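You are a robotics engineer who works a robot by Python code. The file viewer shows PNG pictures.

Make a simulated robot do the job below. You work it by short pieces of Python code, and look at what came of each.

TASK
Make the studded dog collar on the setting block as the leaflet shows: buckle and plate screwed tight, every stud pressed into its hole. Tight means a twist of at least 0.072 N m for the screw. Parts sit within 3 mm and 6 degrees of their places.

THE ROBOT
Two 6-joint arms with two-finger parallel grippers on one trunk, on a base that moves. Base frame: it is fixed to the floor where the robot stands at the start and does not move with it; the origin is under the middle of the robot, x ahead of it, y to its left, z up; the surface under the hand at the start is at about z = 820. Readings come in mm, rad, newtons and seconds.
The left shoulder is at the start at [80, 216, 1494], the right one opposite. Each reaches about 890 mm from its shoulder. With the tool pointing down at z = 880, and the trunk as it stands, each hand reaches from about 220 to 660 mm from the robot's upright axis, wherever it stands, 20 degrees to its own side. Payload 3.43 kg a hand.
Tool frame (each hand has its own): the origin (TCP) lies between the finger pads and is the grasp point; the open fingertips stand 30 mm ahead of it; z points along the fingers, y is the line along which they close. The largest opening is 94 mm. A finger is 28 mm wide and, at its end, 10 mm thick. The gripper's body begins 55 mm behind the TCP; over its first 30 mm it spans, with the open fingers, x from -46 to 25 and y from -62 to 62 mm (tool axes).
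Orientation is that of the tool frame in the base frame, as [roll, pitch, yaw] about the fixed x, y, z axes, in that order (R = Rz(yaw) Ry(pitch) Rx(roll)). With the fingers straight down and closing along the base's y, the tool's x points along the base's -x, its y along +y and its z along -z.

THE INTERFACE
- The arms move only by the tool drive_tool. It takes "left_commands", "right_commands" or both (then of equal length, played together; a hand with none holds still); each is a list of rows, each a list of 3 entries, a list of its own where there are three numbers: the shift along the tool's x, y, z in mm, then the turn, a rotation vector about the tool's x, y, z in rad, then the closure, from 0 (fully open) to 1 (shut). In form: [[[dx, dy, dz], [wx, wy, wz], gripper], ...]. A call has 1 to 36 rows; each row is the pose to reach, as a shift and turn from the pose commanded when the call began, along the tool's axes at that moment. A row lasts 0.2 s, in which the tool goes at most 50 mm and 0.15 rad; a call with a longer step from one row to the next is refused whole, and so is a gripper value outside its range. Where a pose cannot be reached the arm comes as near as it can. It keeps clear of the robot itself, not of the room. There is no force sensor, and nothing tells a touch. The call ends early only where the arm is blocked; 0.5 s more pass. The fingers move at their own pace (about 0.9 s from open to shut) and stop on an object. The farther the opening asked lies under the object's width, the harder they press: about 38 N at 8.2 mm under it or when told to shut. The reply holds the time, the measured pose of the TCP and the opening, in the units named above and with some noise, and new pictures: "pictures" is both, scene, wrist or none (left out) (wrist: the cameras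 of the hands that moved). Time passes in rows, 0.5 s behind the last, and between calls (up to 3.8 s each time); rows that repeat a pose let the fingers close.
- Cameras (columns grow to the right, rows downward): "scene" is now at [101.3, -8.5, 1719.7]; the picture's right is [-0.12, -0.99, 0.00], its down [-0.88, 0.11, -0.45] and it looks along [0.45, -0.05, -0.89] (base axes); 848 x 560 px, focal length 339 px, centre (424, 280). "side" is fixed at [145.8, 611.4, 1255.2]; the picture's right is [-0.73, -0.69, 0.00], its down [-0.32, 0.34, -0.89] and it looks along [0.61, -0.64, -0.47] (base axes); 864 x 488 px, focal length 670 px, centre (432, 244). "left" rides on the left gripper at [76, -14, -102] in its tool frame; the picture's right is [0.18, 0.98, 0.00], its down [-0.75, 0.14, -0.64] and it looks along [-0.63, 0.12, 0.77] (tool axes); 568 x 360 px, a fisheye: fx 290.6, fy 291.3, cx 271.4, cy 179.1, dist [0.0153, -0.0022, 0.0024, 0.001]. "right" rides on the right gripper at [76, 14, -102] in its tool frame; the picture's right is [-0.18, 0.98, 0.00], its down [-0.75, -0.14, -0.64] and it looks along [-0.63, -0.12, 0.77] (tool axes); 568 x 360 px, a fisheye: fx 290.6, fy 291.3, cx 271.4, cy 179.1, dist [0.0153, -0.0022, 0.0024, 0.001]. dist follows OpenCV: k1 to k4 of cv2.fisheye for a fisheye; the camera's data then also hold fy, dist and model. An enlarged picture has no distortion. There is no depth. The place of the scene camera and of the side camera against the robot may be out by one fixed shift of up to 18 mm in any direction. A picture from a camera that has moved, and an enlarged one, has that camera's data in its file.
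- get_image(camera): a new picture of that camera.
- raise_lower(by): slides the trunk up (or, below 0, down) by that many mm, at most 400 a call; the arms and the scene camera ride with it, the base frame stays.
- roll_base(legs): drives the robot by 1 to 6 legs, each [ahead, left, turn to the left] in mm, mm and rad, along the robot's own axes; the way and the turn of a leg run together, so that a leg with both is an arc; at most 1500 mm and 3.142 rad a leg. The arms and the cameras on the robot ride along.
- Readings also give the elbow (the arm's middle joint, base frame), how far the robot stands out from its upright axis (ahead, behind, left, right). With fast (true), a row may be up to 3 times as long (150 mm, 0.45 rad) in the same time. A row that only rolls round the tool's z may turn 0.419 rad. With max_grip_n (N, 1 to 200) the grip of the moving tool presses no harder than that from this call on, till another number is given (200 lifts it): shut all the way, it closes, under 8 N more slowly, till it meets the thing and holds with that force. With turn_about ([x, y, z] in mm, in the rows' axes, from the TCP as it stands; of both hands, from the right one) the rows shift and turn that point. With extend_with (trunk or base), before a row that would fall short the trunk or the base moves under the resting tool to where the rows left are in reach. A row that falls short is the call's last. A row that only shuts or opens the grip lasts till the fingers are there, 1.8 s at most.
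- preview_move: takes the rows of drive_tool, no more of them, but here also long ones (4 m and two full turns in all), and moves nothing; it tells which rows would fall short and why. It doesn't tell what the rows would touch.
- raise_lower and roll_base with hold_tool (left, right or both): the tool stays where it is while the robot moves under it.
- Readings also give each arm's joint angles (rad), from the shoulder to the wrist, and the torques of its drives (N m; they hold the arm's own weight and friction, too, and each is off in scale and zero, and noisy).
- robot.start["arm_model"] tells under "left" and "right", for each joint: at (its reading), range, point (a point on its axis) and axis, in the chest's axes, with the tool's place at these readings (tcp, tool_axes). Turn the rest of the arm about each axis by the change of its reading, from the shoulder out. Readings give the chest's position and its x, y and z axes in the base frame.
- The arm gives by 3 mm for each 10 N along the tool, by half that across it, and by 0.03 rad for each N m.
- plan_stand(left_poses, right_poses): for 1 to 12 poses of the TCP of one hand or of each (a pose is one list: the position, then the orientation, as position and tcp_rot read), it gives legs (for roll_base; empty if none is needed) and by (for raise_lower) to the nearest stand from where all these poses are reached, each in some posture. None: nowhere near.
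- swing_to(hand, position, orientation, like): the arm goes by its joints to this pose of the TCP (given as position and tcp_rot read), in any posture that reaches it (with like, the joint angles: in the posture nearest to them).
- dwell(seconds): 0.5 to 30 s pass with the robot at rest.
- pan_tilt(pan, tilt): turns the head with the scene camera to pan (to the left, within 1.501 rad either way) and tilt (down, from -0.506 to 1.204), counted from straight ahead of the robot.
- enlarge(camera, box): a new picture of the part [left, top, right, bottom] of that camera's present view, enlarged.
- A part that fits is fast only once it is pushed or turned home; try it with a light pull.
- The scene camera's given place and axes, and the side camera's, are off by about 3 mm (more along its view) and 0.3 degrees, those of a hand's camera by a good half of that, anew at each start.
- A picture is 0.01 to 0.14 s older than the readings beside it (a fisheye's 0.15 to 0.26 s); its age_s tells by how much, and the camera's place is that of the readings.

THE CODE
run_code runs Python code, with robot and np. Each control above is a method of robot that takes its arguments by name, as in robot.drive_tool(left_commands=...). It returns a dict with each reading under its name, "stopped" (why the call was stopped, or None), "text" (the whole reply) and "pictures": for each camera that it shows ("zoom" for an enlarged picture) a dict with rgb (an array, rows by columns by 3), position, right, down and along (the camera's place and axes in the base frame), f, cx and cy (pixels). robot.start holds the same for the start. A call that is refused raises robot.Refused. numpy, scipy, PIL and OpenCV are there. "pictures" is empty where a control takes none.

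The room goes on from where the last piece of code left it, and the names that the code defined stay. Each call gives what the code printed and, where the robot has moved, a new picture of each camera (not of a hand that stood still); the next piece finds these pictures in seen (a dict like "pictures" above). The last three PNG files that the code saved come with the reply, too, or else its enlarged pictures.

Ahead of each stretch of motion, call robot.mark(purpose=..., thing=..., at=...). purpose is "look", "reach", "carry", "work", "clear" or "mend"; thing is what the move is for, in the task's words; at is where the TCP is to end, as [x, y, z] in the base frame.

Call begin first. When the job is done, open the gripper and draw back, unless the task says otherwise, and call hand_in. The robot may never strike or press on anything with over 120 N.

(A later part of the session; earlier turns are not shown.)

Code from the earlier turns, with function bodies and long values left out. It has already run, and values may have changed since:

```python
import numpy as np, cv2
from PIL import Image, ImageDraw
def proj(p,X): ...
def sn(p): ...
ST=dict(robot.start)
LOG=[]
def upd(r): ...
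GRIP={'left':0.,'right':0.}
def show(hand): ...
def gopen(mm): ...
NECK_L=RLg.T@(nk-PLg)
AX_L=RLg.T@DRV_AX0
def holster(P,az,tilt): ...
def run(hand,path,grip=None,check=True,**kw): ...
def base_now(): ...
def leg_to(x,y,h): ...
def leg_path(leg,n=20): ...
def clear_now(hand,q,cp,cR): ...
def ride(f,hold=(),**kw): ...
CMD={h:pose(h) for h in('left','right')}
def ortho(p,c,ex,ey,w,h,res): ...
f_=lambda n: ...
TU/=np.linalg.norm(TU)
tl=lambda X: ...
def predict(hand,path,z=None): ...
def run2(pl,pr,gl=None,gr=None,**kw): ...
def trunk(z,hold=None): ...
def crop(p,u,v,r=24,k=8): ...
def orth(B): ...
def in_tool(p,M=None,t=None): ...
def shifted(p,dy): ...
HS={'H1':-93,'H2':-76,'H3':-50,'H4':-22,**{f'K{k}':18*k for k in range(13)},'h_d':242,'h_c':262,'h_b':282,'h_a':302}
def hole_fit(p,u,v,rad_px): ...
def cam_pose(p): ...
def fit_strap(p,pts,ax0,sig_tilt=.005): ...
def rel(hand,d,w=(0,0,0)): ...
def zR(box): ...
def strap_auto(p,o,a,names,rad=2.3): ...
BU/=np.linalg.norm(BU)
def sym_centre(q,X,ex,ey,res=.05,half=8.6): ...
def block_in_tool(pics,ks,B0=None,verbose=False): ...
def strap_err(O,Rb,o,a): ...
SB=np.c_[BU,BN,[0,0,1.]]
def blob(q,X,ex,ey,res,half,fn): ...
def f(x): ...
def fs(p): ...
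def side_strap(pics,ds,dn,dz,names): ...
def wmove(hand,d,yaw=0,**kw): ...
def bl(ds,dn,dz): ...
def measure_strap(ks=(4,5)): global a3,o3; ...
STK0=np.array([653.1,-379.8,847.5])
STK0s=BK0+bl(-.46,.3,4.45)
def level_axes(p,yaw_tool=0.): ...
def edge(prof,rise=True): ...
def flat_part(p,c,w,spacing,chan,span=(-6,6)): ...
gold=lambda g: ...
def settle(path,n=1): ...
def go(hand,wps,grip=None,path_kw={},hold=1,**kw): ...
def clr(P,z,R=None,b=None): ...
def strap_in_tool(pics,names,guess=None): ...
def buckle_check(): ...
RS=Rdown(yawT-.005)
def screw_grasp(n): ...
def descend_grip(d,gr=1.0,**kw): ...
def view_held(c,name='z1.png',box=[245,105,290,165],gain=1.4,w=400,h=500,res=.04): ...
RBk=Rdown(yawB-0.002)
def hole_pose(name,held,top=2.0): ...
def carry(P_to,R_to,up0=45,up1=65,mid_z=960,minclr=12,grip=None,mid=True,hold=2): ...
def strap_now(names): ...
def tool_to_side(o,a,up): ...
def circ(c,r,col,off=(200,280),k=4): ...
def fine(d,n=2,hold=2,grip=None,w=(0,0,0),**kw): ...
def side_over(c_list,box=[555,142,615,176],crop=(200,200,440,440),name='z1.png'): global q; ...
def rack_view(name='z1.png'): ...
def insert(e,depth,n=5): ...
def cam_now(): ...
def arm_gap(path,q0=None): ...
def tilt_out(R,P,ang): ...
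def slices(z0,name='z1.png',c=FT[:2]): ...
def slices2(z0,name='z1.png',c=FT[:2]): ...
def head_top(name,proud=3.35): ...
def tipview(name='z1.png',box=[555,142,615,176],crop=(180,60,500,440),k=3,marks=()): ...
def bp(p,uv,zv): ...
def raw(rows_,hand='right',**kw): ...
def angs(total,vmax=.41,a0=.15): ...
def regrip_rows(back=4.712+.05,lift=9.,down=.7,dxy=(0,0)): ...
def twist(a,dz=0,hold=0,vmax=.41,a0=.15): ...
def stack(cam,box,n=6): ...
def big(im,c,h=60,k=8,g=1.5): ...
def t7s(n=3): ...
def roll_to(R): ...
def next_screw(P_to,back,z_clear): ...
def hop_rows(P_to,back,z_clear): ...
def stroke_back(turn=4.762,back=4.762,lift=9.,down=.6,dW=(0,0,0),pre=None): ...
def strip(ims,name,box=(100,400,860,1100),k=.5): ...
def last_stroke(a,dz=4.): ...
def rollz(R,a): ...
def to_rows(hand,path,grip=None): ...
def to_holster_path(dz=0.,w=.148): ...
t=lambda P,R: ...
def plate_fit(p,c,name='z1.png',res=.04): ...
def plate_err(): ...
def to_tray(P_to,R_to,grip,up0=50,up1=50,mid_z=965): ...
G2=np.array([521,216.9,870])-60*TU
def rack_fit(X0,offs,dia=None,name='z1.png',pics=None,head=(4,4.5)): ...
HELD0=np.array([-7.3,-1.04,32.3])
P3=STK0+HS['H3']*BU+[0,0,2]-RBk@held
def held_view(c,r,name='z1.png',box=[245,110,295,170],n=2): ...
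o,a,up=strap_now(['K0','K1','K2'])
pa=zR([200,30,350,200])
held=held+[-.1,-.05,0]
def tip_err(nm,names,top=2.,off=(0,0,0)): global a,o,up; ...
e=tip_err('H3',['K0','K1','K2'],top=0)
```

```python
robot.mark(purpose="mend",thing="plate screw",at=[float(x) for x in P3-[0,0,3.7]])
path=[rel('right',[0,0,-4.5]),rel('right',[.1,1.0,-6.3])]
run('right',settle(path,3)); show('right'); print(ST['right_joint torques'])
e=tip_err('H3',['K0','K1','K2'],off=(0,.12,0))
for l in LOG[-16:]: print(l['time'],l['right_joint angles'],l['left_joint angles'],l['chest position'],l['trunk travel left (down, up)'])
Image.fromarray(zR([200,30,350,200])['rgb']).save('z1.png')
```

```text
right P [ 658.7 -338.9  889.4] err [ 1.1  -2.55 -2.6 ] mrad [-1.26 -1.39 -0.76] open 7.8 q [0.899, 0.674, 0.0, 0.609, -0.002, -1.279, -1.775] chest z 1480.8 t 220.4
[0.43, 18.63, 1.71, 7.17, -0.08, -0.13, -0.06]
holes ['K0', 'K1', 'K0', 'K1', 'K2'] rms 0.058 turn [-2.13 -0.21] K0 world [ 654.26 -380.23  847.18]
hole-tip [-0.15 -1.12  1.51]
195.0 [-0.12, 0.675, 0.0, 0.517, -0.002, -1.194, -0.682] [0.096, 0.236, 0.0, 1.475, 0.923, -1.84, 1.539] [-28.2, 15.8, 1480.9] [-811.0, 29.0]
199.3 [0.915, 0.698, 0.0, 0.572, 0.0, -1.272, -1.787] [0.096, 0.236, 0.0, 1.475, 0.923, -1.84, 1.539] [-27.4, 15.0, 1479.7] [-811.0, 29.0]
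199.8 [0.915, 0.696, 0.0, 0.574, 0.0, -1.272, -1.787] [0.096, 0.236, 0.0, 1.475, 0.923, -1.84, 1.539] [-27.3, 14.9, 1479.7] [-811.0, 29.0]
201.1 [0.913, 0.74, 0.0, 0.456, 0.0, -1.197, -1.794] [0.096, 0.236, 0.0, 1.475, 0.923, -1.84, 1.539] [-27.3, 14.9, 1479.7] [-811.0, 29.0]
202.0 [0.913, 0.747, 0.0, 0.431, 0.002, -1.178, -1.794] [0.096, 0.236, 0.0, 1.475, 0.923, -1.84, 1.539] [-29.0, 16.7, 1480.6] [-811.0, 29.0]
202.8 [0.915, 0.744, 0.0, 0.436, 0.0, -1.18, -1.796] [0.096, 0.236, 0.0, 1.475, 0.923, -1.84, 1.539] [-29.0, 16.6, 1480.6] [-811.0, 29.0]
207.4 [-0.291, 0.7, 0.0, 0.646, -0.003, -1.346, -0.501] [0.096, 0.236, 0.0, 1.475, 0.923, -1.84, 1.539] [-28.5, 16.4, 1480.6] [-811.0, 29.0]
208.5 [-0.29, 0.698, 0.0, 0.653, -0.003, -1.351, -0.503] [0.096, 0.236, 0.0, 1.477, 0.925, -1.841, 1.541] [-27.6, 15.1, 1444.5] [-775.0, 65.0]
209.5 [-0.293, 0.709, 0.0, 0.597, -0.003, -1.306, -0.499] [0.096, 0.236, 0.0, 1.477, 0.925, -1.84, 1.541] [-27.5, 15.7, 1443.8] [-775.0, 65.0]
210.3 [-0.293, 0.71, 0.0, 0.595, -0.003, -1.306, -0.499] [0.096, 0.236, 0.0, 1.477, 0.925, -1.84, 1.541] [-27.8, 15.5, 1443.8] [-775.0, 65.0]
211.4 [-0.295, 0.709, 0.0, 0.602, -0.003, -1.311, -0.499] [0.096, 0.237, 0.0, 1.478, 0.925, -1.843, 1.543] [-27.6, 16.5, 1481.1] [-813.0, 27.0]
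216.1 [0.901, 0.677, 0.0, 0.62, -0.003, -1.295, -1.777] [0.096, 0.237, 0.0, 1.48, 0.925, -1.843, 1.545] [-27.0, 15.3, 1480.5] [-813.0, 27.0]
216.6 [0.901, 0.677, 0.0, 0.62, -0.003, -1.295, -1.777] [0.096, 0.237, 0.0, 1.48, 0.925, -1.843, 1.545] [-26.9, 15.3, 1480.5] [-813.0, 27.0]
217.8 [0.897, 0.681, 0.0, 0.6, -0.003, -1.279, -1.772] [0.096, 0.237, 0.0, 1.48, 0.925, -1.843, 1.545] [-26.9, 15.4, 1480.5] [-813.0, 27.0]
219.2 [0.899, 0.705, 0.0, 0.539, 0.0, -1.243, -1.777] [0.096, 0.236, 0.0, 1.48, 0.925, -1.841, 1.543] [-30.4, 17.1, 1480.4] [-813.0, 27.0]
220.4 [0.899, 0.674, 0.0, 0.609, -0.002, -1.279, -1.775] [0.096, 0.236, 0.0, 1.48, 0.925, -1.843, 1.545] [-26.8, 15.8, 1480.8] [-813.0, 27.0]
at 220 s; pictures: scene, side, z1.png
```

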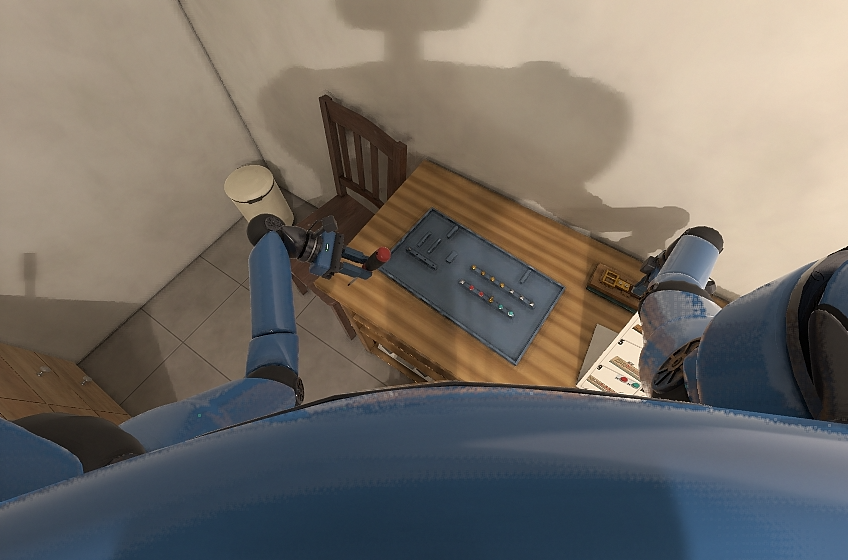

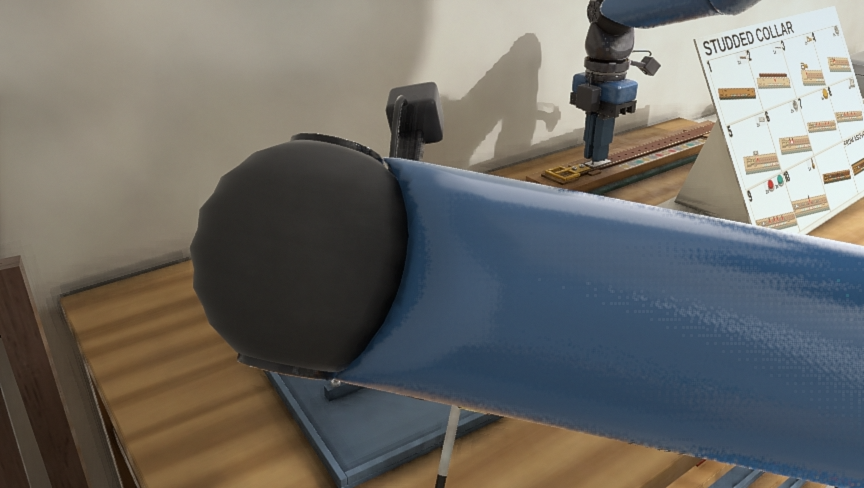

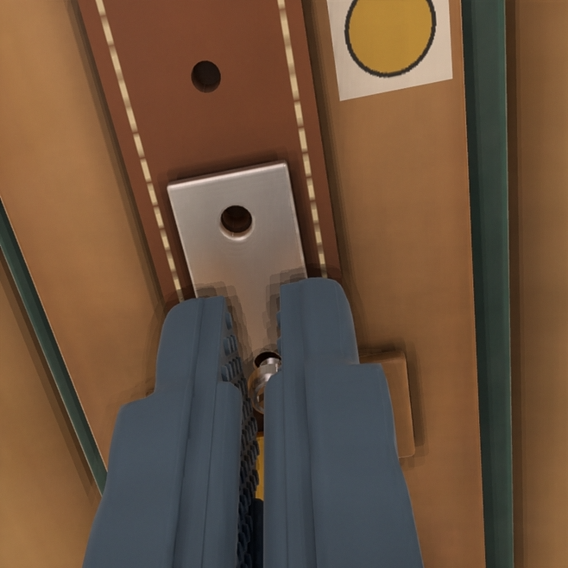

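```python
def creep(e,depth,slow,v0=.6,v1=1.1,wait=2,hold=1):
    """sideways first, then straight down: slowly over the first `slow` mm"""
    z=[0.]*wait
    zz=0
    while zz<depth-1e-6:
        zz=min(depth,zz+(v0 if zz<slow else v1)); z.append(zz)
    path=[rel('right',[e[0],e[1],k]) for k in z]
    r=run('right',settle(path,hold)); show('right'); print(ST['right_joint torques'],ST['chest position']); return r
robot.mark(purpose="carry",thing="plate screw",at=[float(x) for x in P3-[0,0,3.7]])
creep([e[0]*.7,e[1]*.95],e[2]+2+1.7+1.0,slow=4.2,wait=3)
e=tip_err('H3',['K0','K1','K2'],top=0)
tipview('z1.png',box=[565,140,625,174],crop=(200,100,560,440))
```

```text
right P [ 659.5 -337.7  888.7] err [ 0.83 -1.27  2.9 ] mrad [-1.62 -3.36 -0.76] open 7.8 q [0.897, 0.71, 0.0, 0.529, 0.0, -1.237, -1.775] chest z 1481.7 t 223.1
[0.32, 14.86, 1.74, 5.71, -0.02, 0.4, -0.06] [-29.9, 16.6, 1481.7]
holes ['K0', 'K1', 'K0', 'K1', 'K2'] rms 0.054 turn [-2.6 -0.3] K0 world [ 652.17 -380.19  848.1 ]
hole-tip [0.54 1.59 1.65]
at 223 s; pictures: scene, side, z1.png
```

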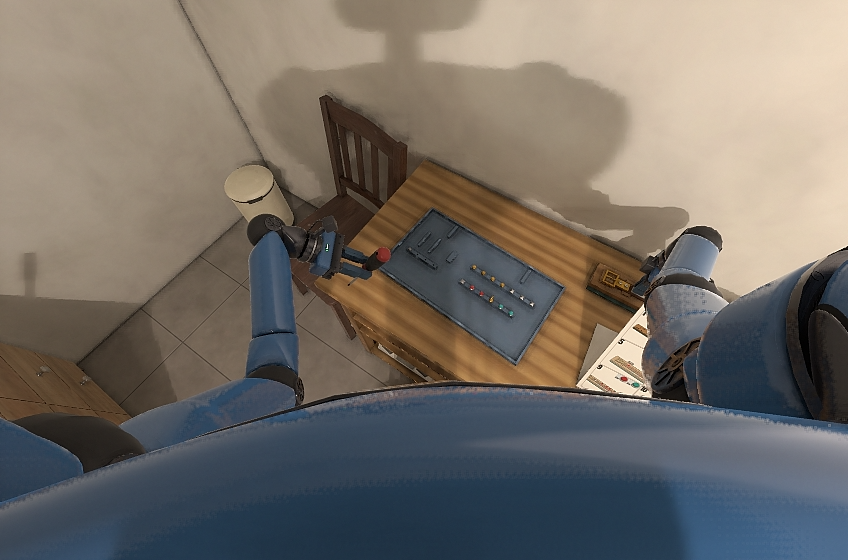

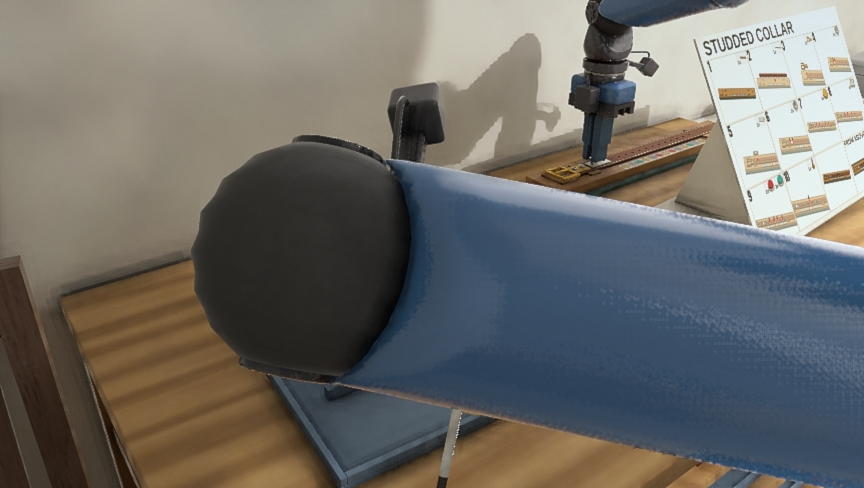

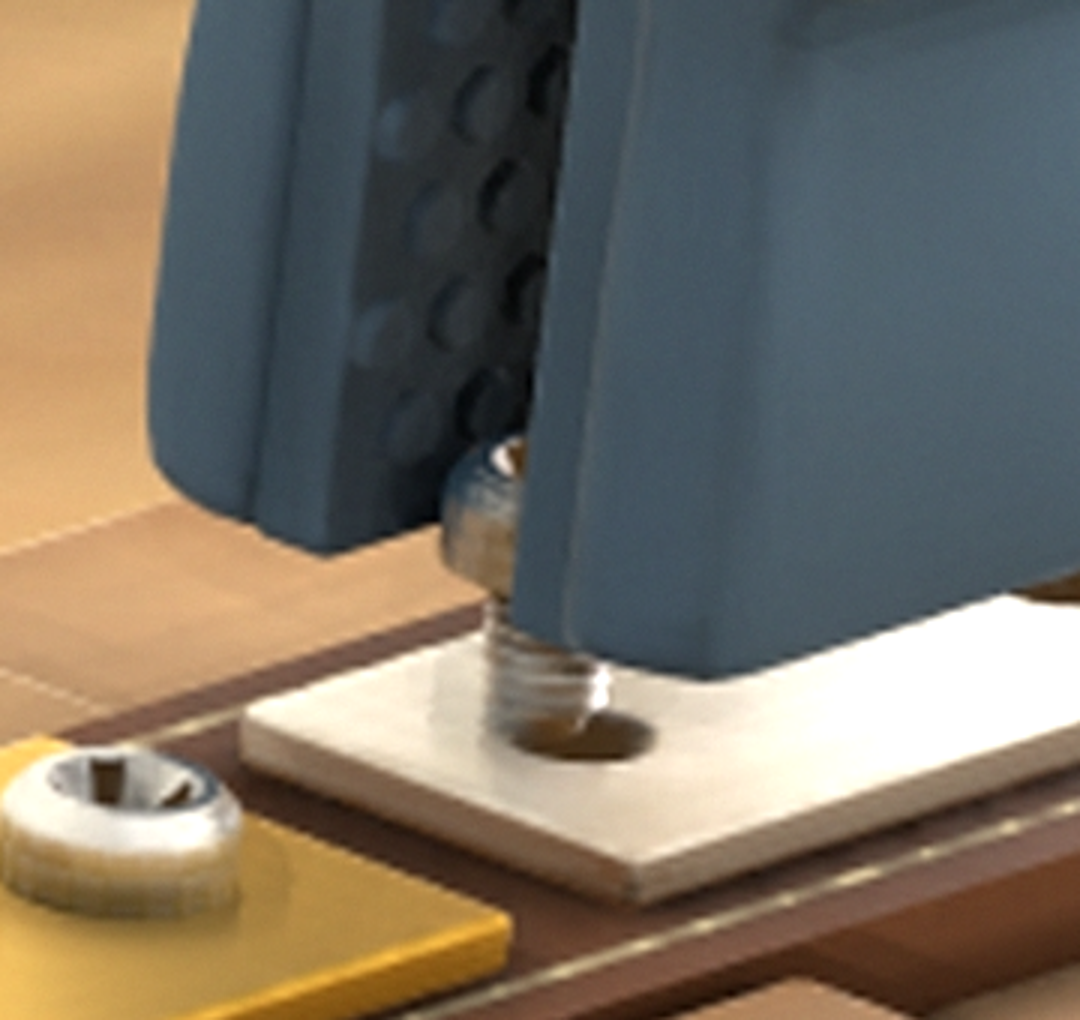

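```python
robot.mark(purpose="mend",thing="plate screw",at=[float(x) for x in P3-[0,0,3.7]])
path=[rel('right',[0,0,-3.5]),rel('right',[0,.45,-5.3])]
run('right',settle(path,3)); show('right'); print(ST['right_joint torques'],ST['chest position'])
e=tip_err('H3',['K0','K1','K2'],off=(0,0,0))
def side3(name='z1.png',nm='H3'):
    zs=stack('side',[565,140,625,174],3); c=proj(fs(zs),STK0s+SB@[HS[nm],0,3]).astype(int)
    Image.fromarray(big(zs['rgb'],c,70,7,1.15)).save(name); return zs
side3()
held_view(held-[0,0,0],[2.,2.72],name='z2.png')
```

```text
right P [ 659.8 -337.8  888.1] err [ 1.58 -1.45 -3.  ] mrad [-1.26 -1.39 -0.76] open 7.8 q [0.899, 0.688, 0.0, 0.578, -0.002, -1.264, -1.775] chest z 1481.1 t 224.2
[0.47, 18.79, 1.68, 7.35, -0.05, -0.13, -0.09] [-27.6, 15.4, 1481.1]
holes ['K0', 'K1', 'K0', 'K1', 'K2'] rms 0.053 turn [-2.85 -0.24] K0 world [ 652.72 -380.1   847.99]
hole-tip [-0.02  0.63  0.41]
at 224 s; pictures: scene, side, z1.png, z2.png
```

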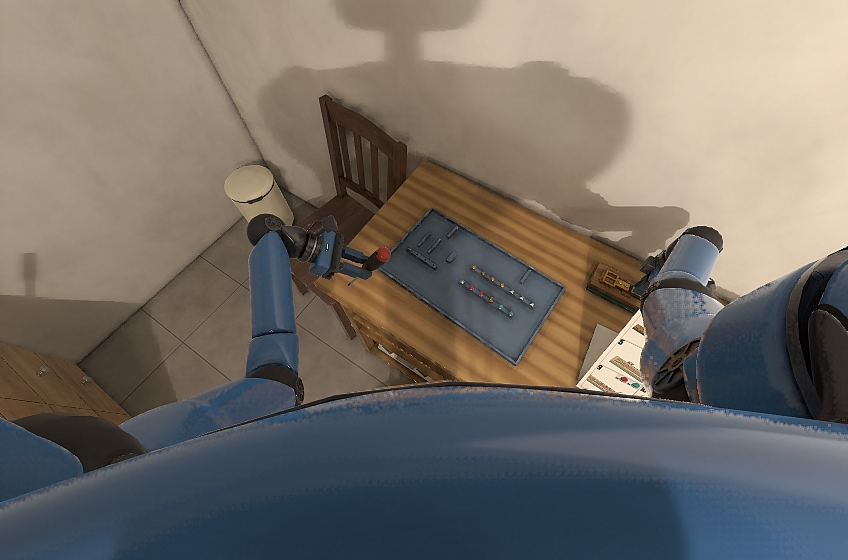

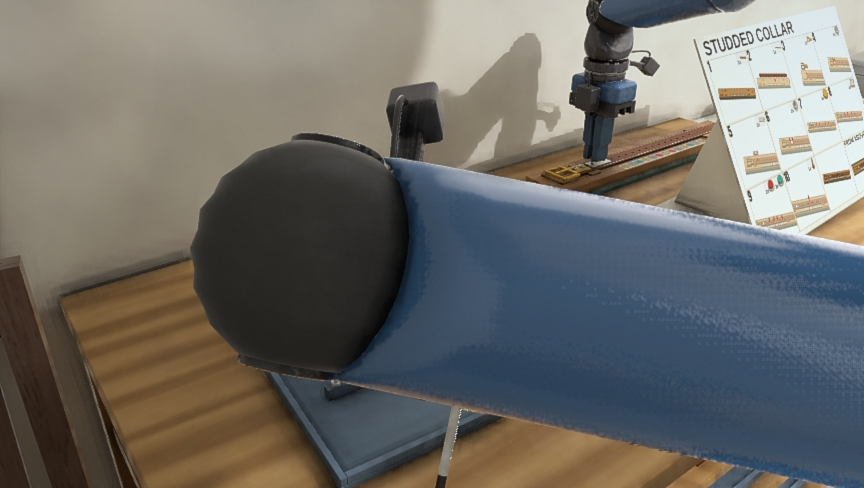

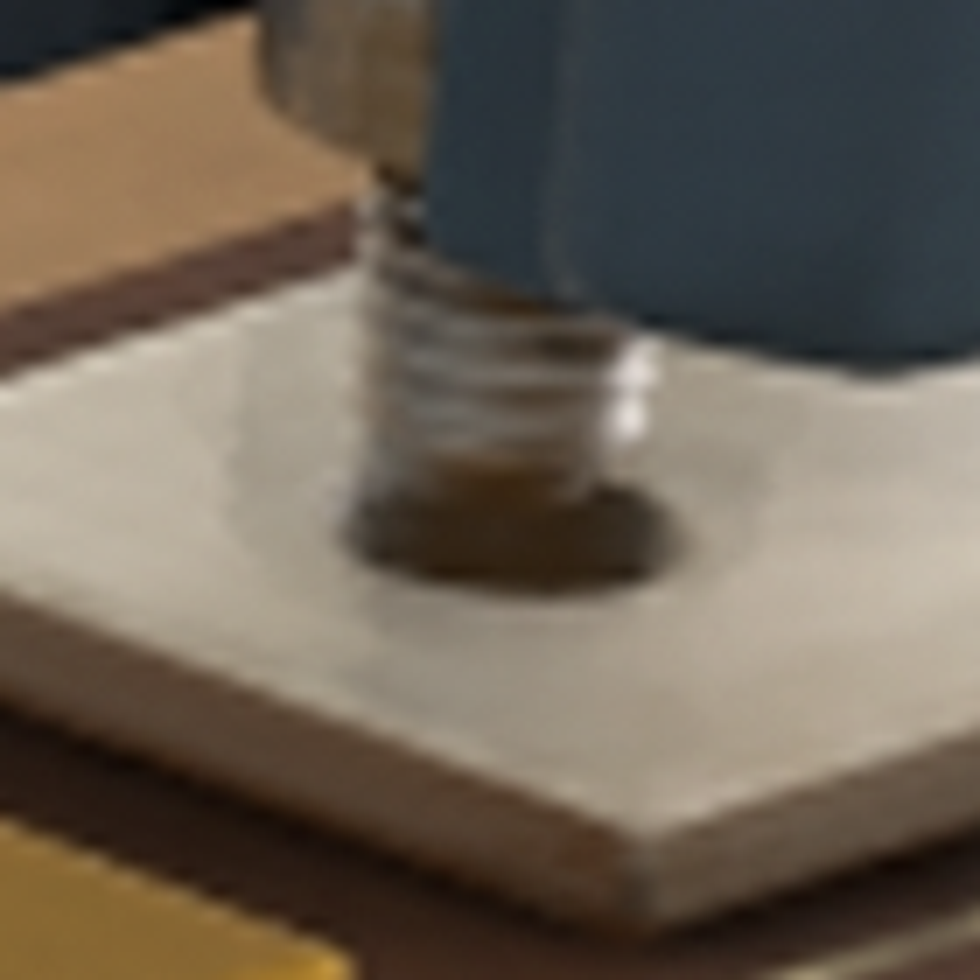

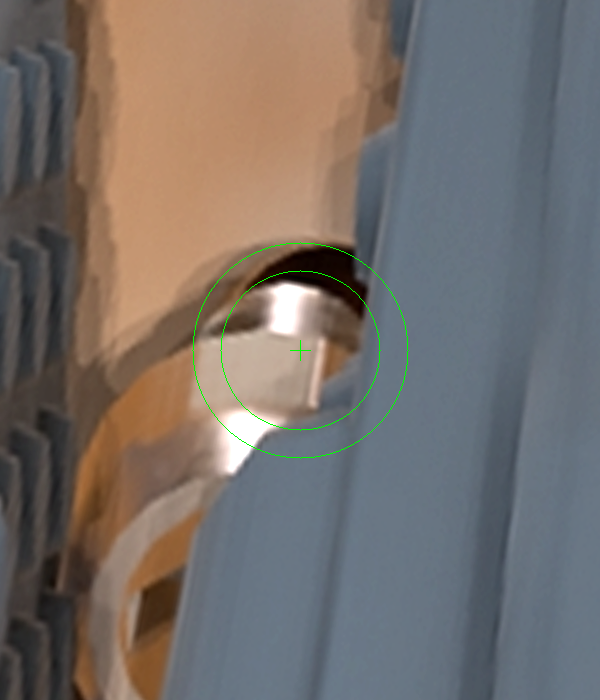

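```python
creep([-.05,1.0],2.2,slow=3,v0=.75,wait=2,hold=2)
e=tip_err('H3',['K0','K1','K2'],top=0); side3()
```

```text
right P [ 657.7 -337.9  886.6] err [ 0.45 -1.77 -2.3 ] mrad [-1.26 -1.39 -0.76] open 7.8 q [0.899, 0.686, 0.0, 0.576, -0.002, -1.258, -1.775] chest z 1481.2 t 225.7
[0.3, 18.43, 1.57, 7.15, -0.07, -0.19, -0.06] [-27.4, 15.3, 1481.2]
holes ['K0', 'K1', 'K0', 'K1', 'K2'] rms 0.055 turn [-1.24 -0.48] K0 world [ 651.95 -380.43  848.09]
hole-tip [ 0.27 -0.36 -0.25]
at 226 s; pictures: scene, side, z1.png
```

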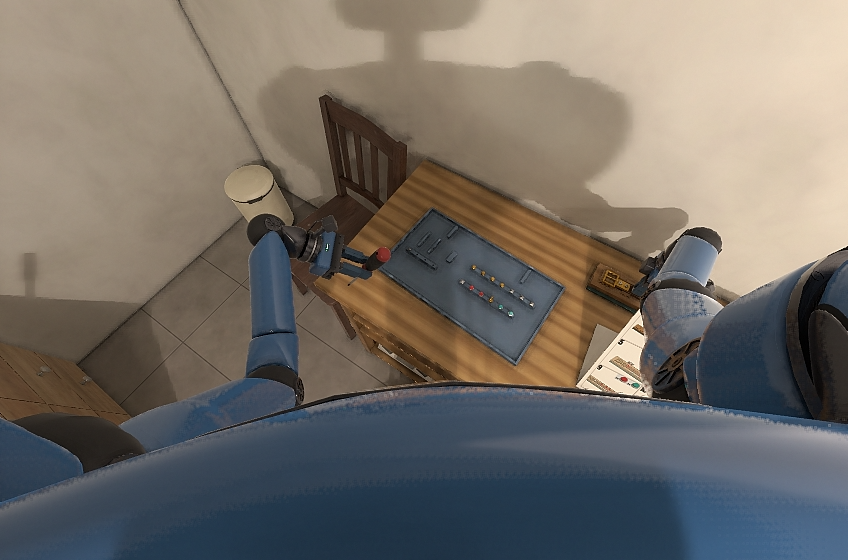

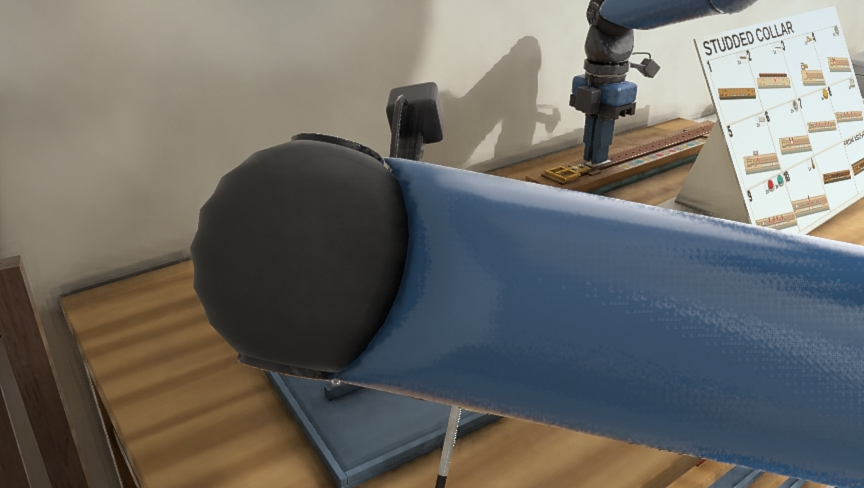

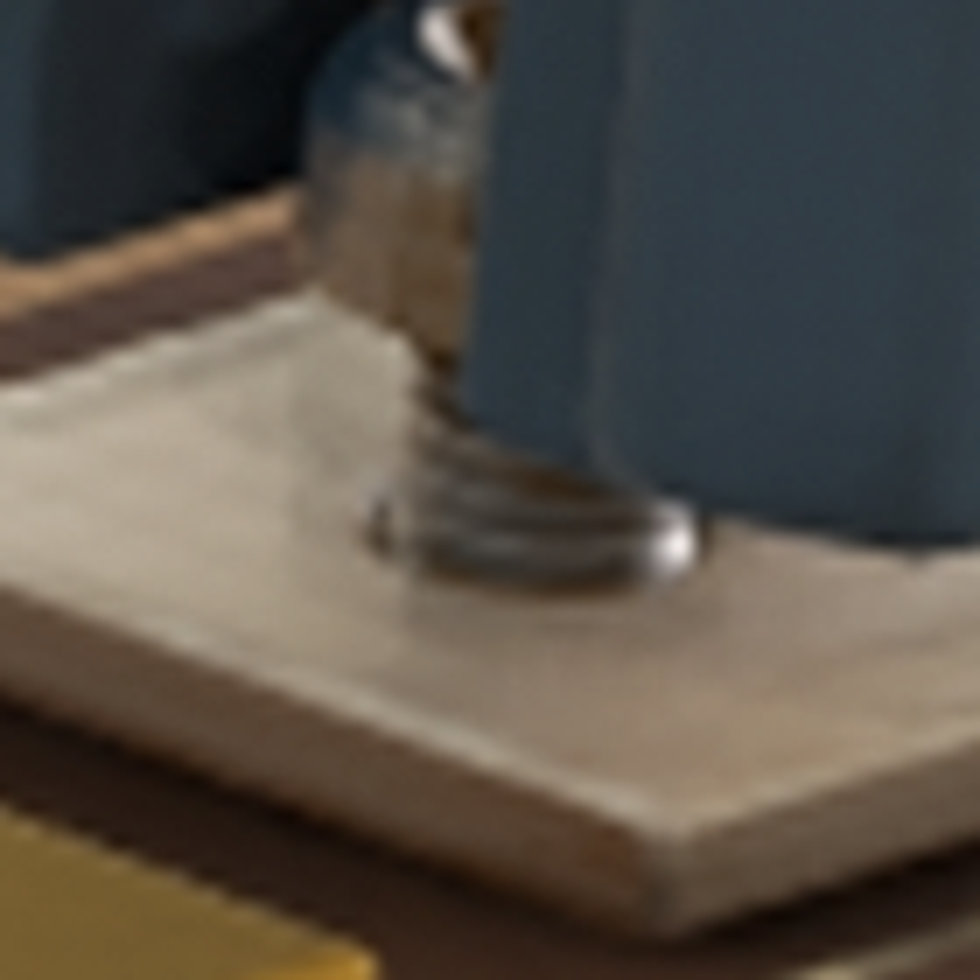

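```python
robot.mark(purpose="carry",thing="plate screw",at=[float(x) for x in P3-[0,0,3.7]])
creep([.1,-.1],2.8,slow=0,v1=.95,wait=0,hold=1)
e=tip_err('H3',['K0','K1','K2'],top=0); side3()
```

```text
right P [ 658.4 -336.8  885.2] err [ 1.07 -0.56 -0.9 ] mrad [-3.23 -1.04 -0.76] open 7.8 q [0.897, 0.693, 0.0, 0.555, -0.003, -1.246, -1.772] chest z 1481.2 t 226.7
[-0.62, 16.85, 1.66, 6.36, 0.39, -0.29, -0.04] [-28.0, 15.2, 1481.2]
holes ['K0', 'K1', 'K0', 'K1', 'K2'] rms 0.056 turn [-2.57  0.02] K0 world [ 653.18 -378.82  847.8 ]
hole-tip [ 0.14 -0.16 -1.82]
at 227 s; pictures: scene, side, z1.png
```

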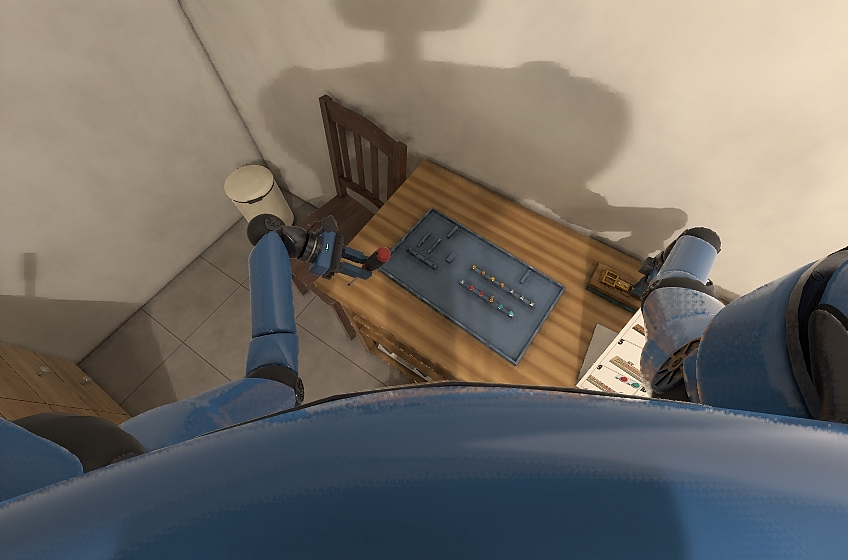

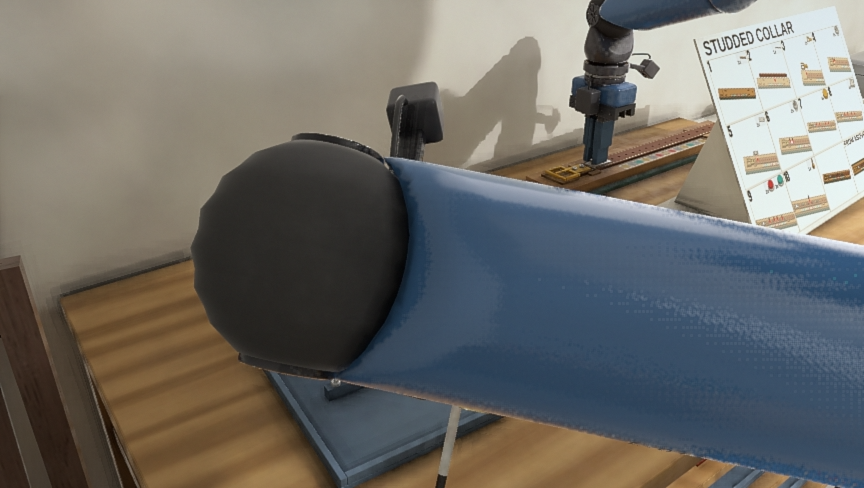

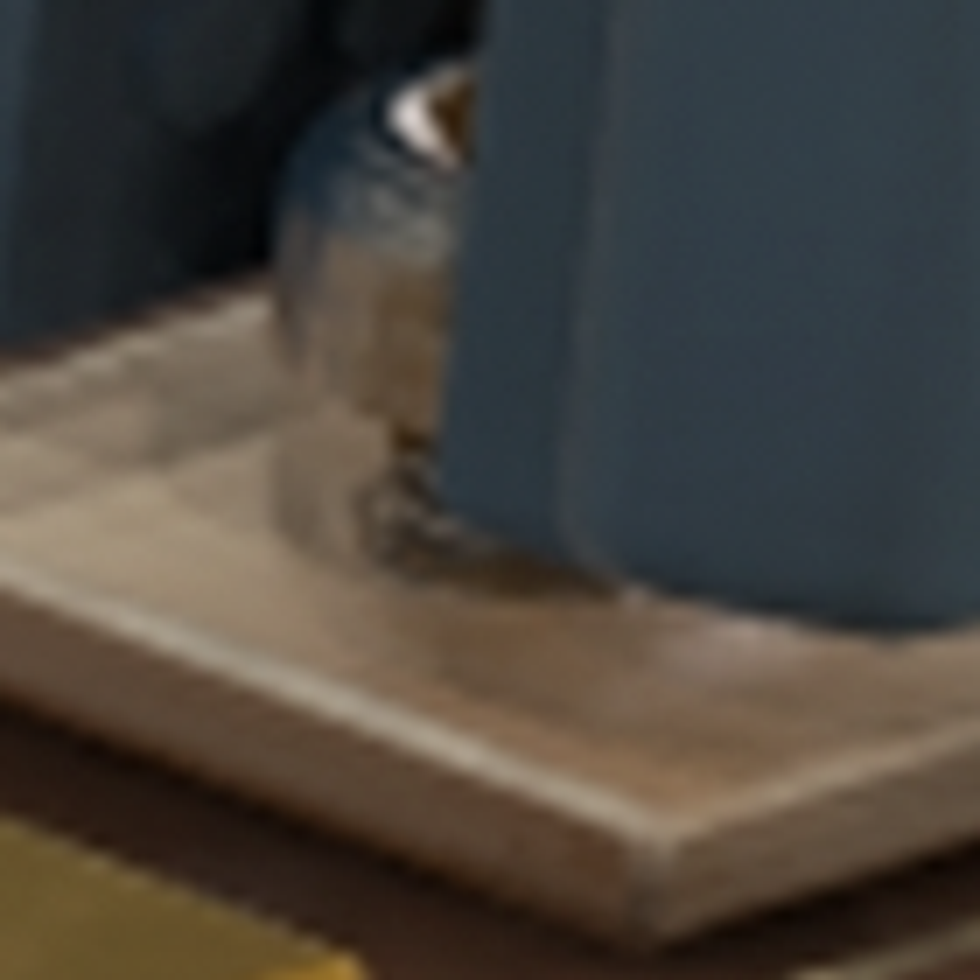

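```python
robot.mark(purpose="clear",thing="plate screw",at=[float(x) for x in CMD['right'][0]+[0,0,45]])
run('right',[CMD['right']],gopen(19.5)); show('right')
p=stack('right',[225,60,315,185],2); o,a,up=strap_now(['K0','K1','K2']); ex,ey,up=level_axes(p)
im=ortho(in_tool(p),o-36*a+2*up,ey,-ex,900,1400,.04).copy()
for v in(350,1050): cv2.circle(im,(450,v),68,(0,255,0),1)
cv2.rectangle(im,(200,150),(700,1250),(0,255,0),1); Image.fromarray(im).save('z2.png')
G1=G2-30*TU+[-1.5,0,1]
tipL=CMD['left'][0]+CMD['left'][1]@(NECK_L+102*AX_L); print('left tip',tipL,sn(tipL),tipL[2]-76)
robot.mark(purpose="reach",thing="plate screw",at=[float(x) for x in G1])
to_tray(G1+[0,0,11+76],RS,gopen(19.5),up1=5,mid_z=965)
trunk(1406); show('right')
Pc,Rc=cam_now()
o,a,up=rack_fit(Rc.T@(np.array([538.3,281,838])-30*TU-Pc),[30,60])
```

```text
right P [ 658.  -336.4  883.2] err [ 0.67 -0.16 -2.9 ] mrad [-3.23 -1.04 -0.76] open 19.8 q [0.897, 0.689, 0.0, 0.559, -0.003, -1.246, -1.773] chest z 1481.1 t 227.7
holes ['K0', 'K1', 'K0', 'K1', 'K2'] rms 0.041 turn [-1.55 -0.22] K0 world [ 651.39 -380.78  848.79]
left tip [337.29 391.94 909.8 ] [-445.45  262.59] 833.802165204664
21 rows; clearance 17 ik 0.0
trunk 1406.0 t 233.7
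right P [542.1 302.2 878.8] err [ 0.03 -1.83 -3.2 ] mrad [ 2.75 -1.34 -0.77] open 19.8 q [-0.316, 0.77, 0.0, 0.642, 0.002, -1.41, -0.48] chest z 1405.7 t 233.7
cam - cmd (tool) [ 1.39 -0.91  2.15] turn [-1.25  0.42 -3.32]
holes [(30, array([5.28, 5.32])), (60, array([5.28, 5.32])), (30, array([5.24, 5.36])), (30, array([5.4 , 5.36])), (60, array([5.28, 5.44]))] rms 0.17 turn [4.32 0.03] top [-8.36 -1.65 42.03] world [546.23 310.12 837.82]
at 234 s; pictures: scene, right, left, side, z2.png, z1.png
```

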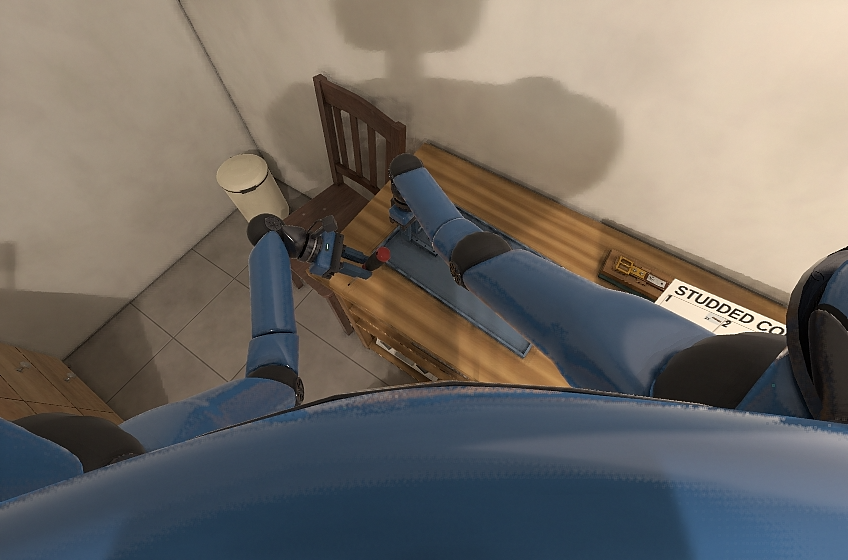

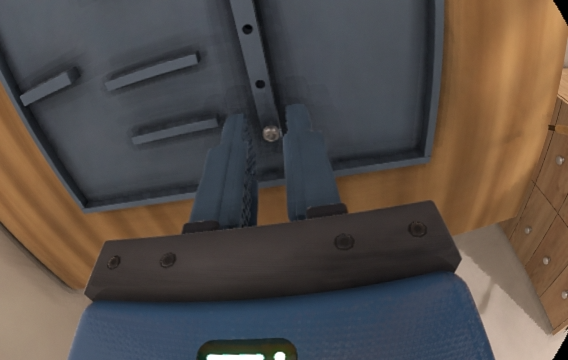

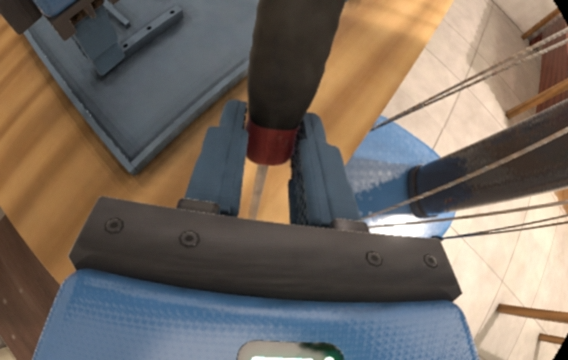

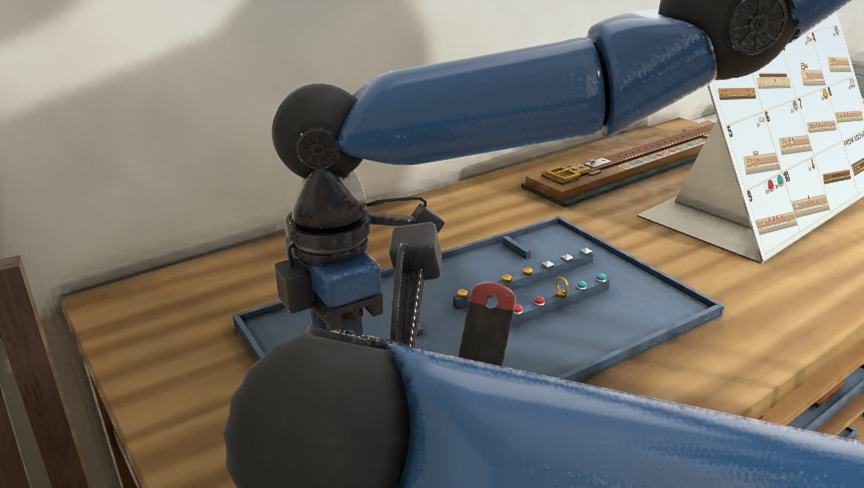

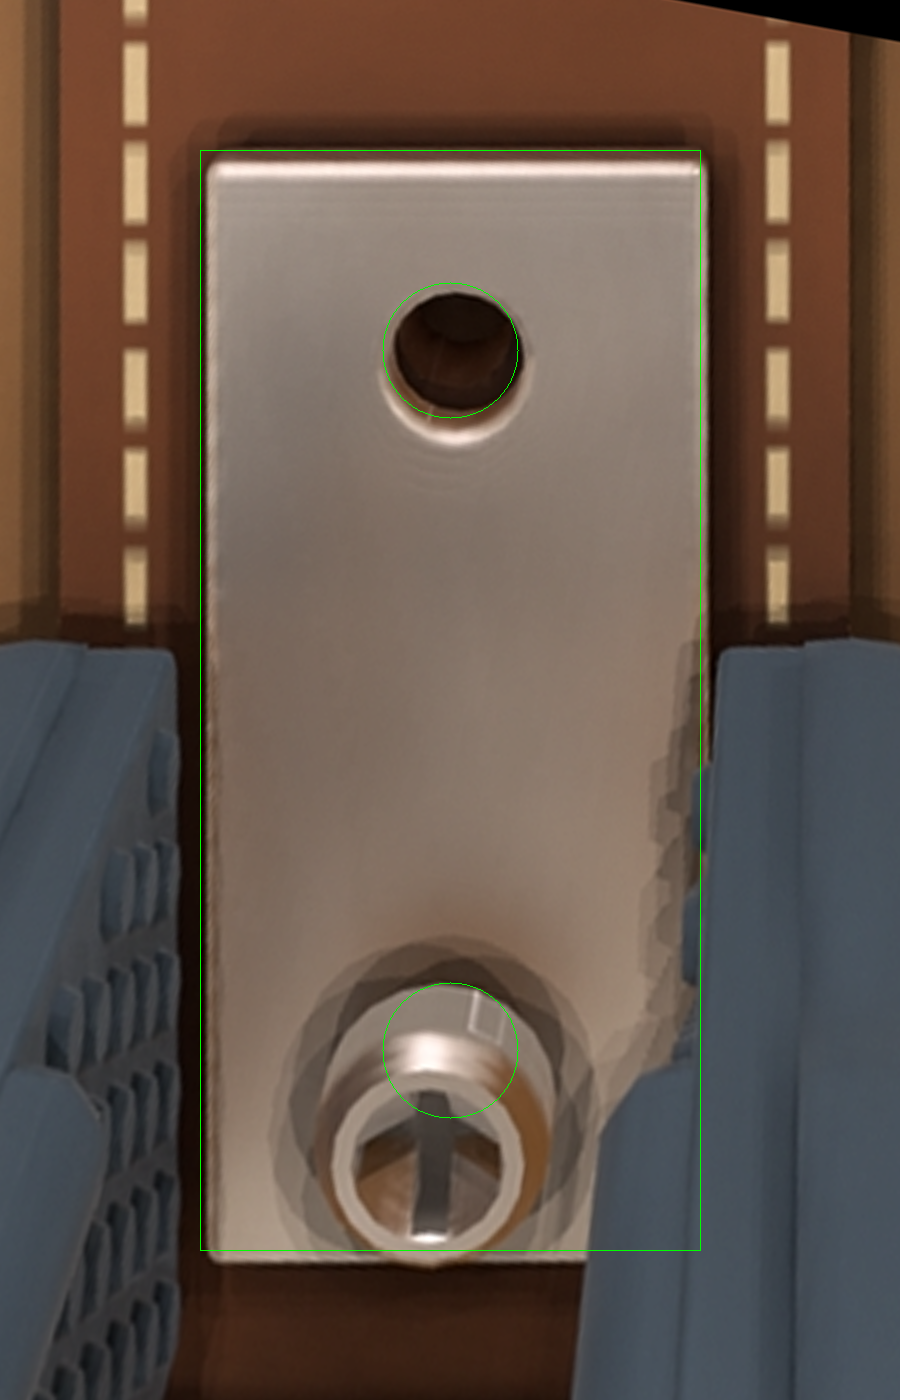

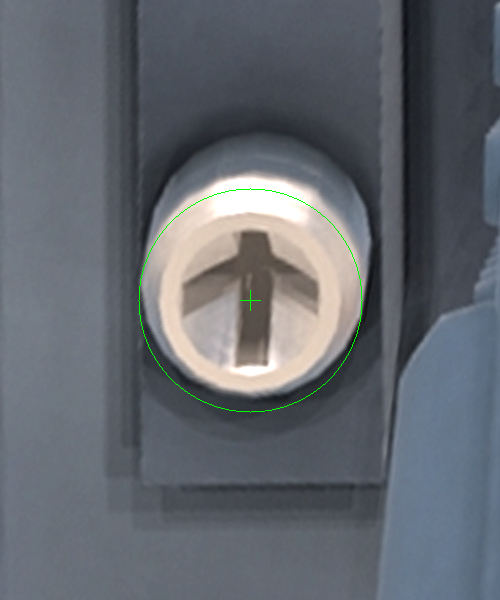

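```python
dd=o-HELD0+[0,0,.1]; print(dd)
fine(dd,n=3,hold=2)
o,a,up=rack_fit(o-dd,[30,60])
if 31.9<o[2]<32.7 and abs(o[1]+1.04)<1.2:
    run('right',[CMD['right']],1.0); show('right')
```

```text
[-1.06 -0.61  9.83]
right P [544.1 304.3 868.2] err [ 1.18 -0.59 -3.97] mrad [ 2.75 -1.34 -0.77] open 19.8 q [-0.318, 0.803, 0.0, 0.545, 0.002, -1.344, -0.48] chest z 1405.7 t 234.8
[0.41, 19.23, 1.66, 7.92, -0.06, -0.2, -0.05]
holes [(30, array([5.28, 5.28])), (60, array([5.24, 5.28])), (30, array([5.24, 5.32])), (30, array([5.4, 5.4])), (60, array([5.36, 5.36]))] rms 0.169 turn [ 2.45 -0.03] top [-7.18 -1.22 31.22] world [546.12 309.91 837.28]
at 235 s; pictures: scene, right, side, z1.png
```

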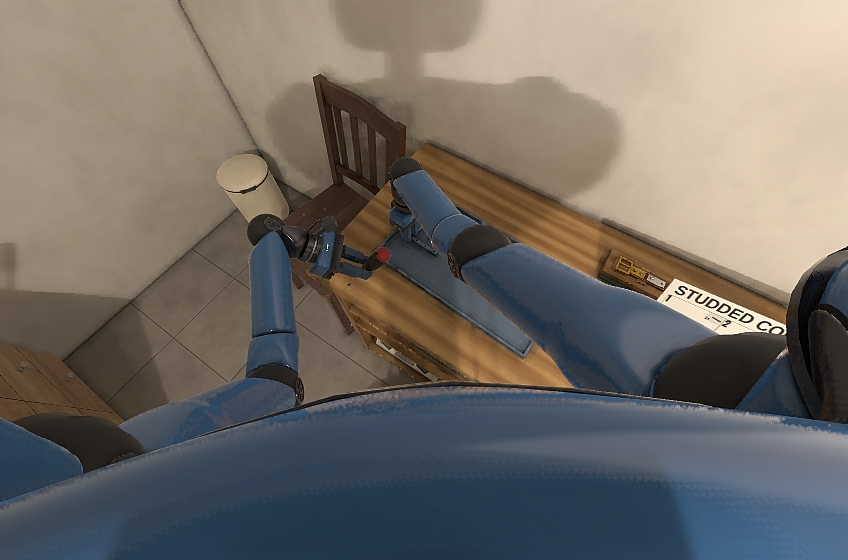

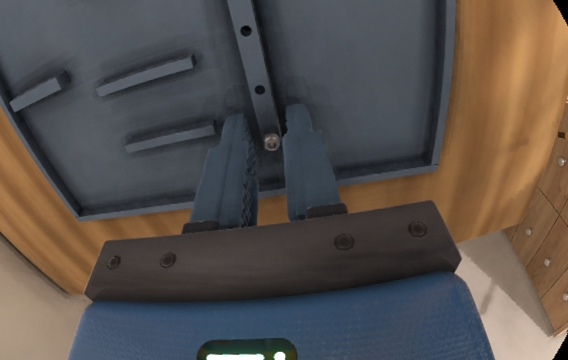

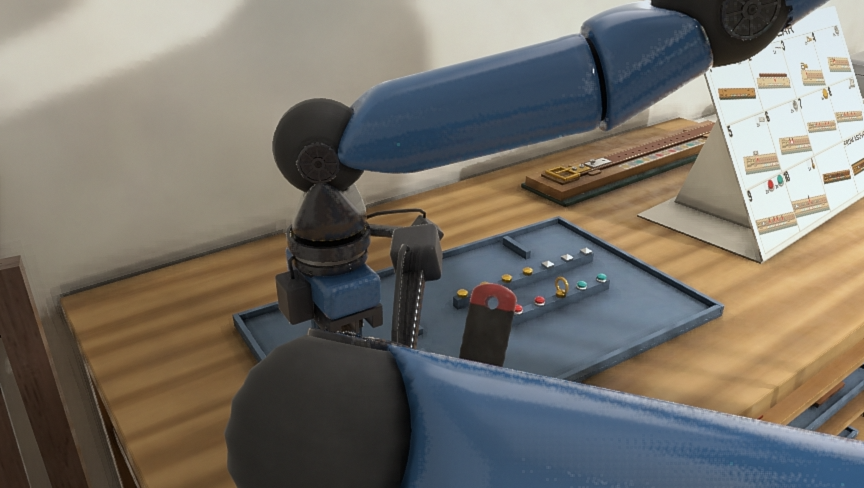

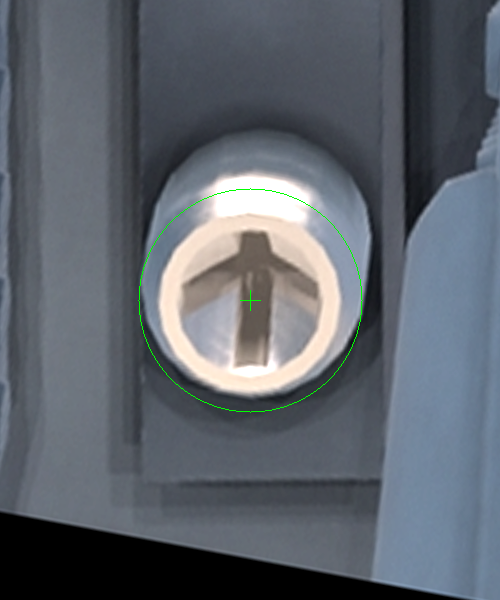

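```python
pp=rel('right',[0,0,-.9]); run('right',[pp,pp],[GRIP['right'],1.0]); show('right')
o,a,up=rack_fit(o+[0,0,.9],[30,60],name=None)
held=np.array([o[0],-1.05,o[2]+7]); print(held)
held_view(held-[0,0,11],[2.8,3.45])
```

```text
right P [542.4 302.8 869.2] err [-0.52 -2.09 -3.87] mrad [ 3.31  0.77 -0.77] open 8.1 q [-0.318, 0.796, 0.0, 0.559, 0.002, -1.353, -0.478] chest z 1405.7 t 235.7
holes [(30, array([5.28, 5.36])), (60, array([5.28, 5.28])), (30, array([5.24, 5.36])), (30, array([5.32, 5.36])), (60, array([5.32, 5.4 ]))] rms 0.157 turn [1.88 0.01] top [-7.74 -1.71 32.04] world [546.54 310.32 838.06]
[-7.74 -1.05 39.04]
at 236 s; pictures: scene, right, side, z1.png
```

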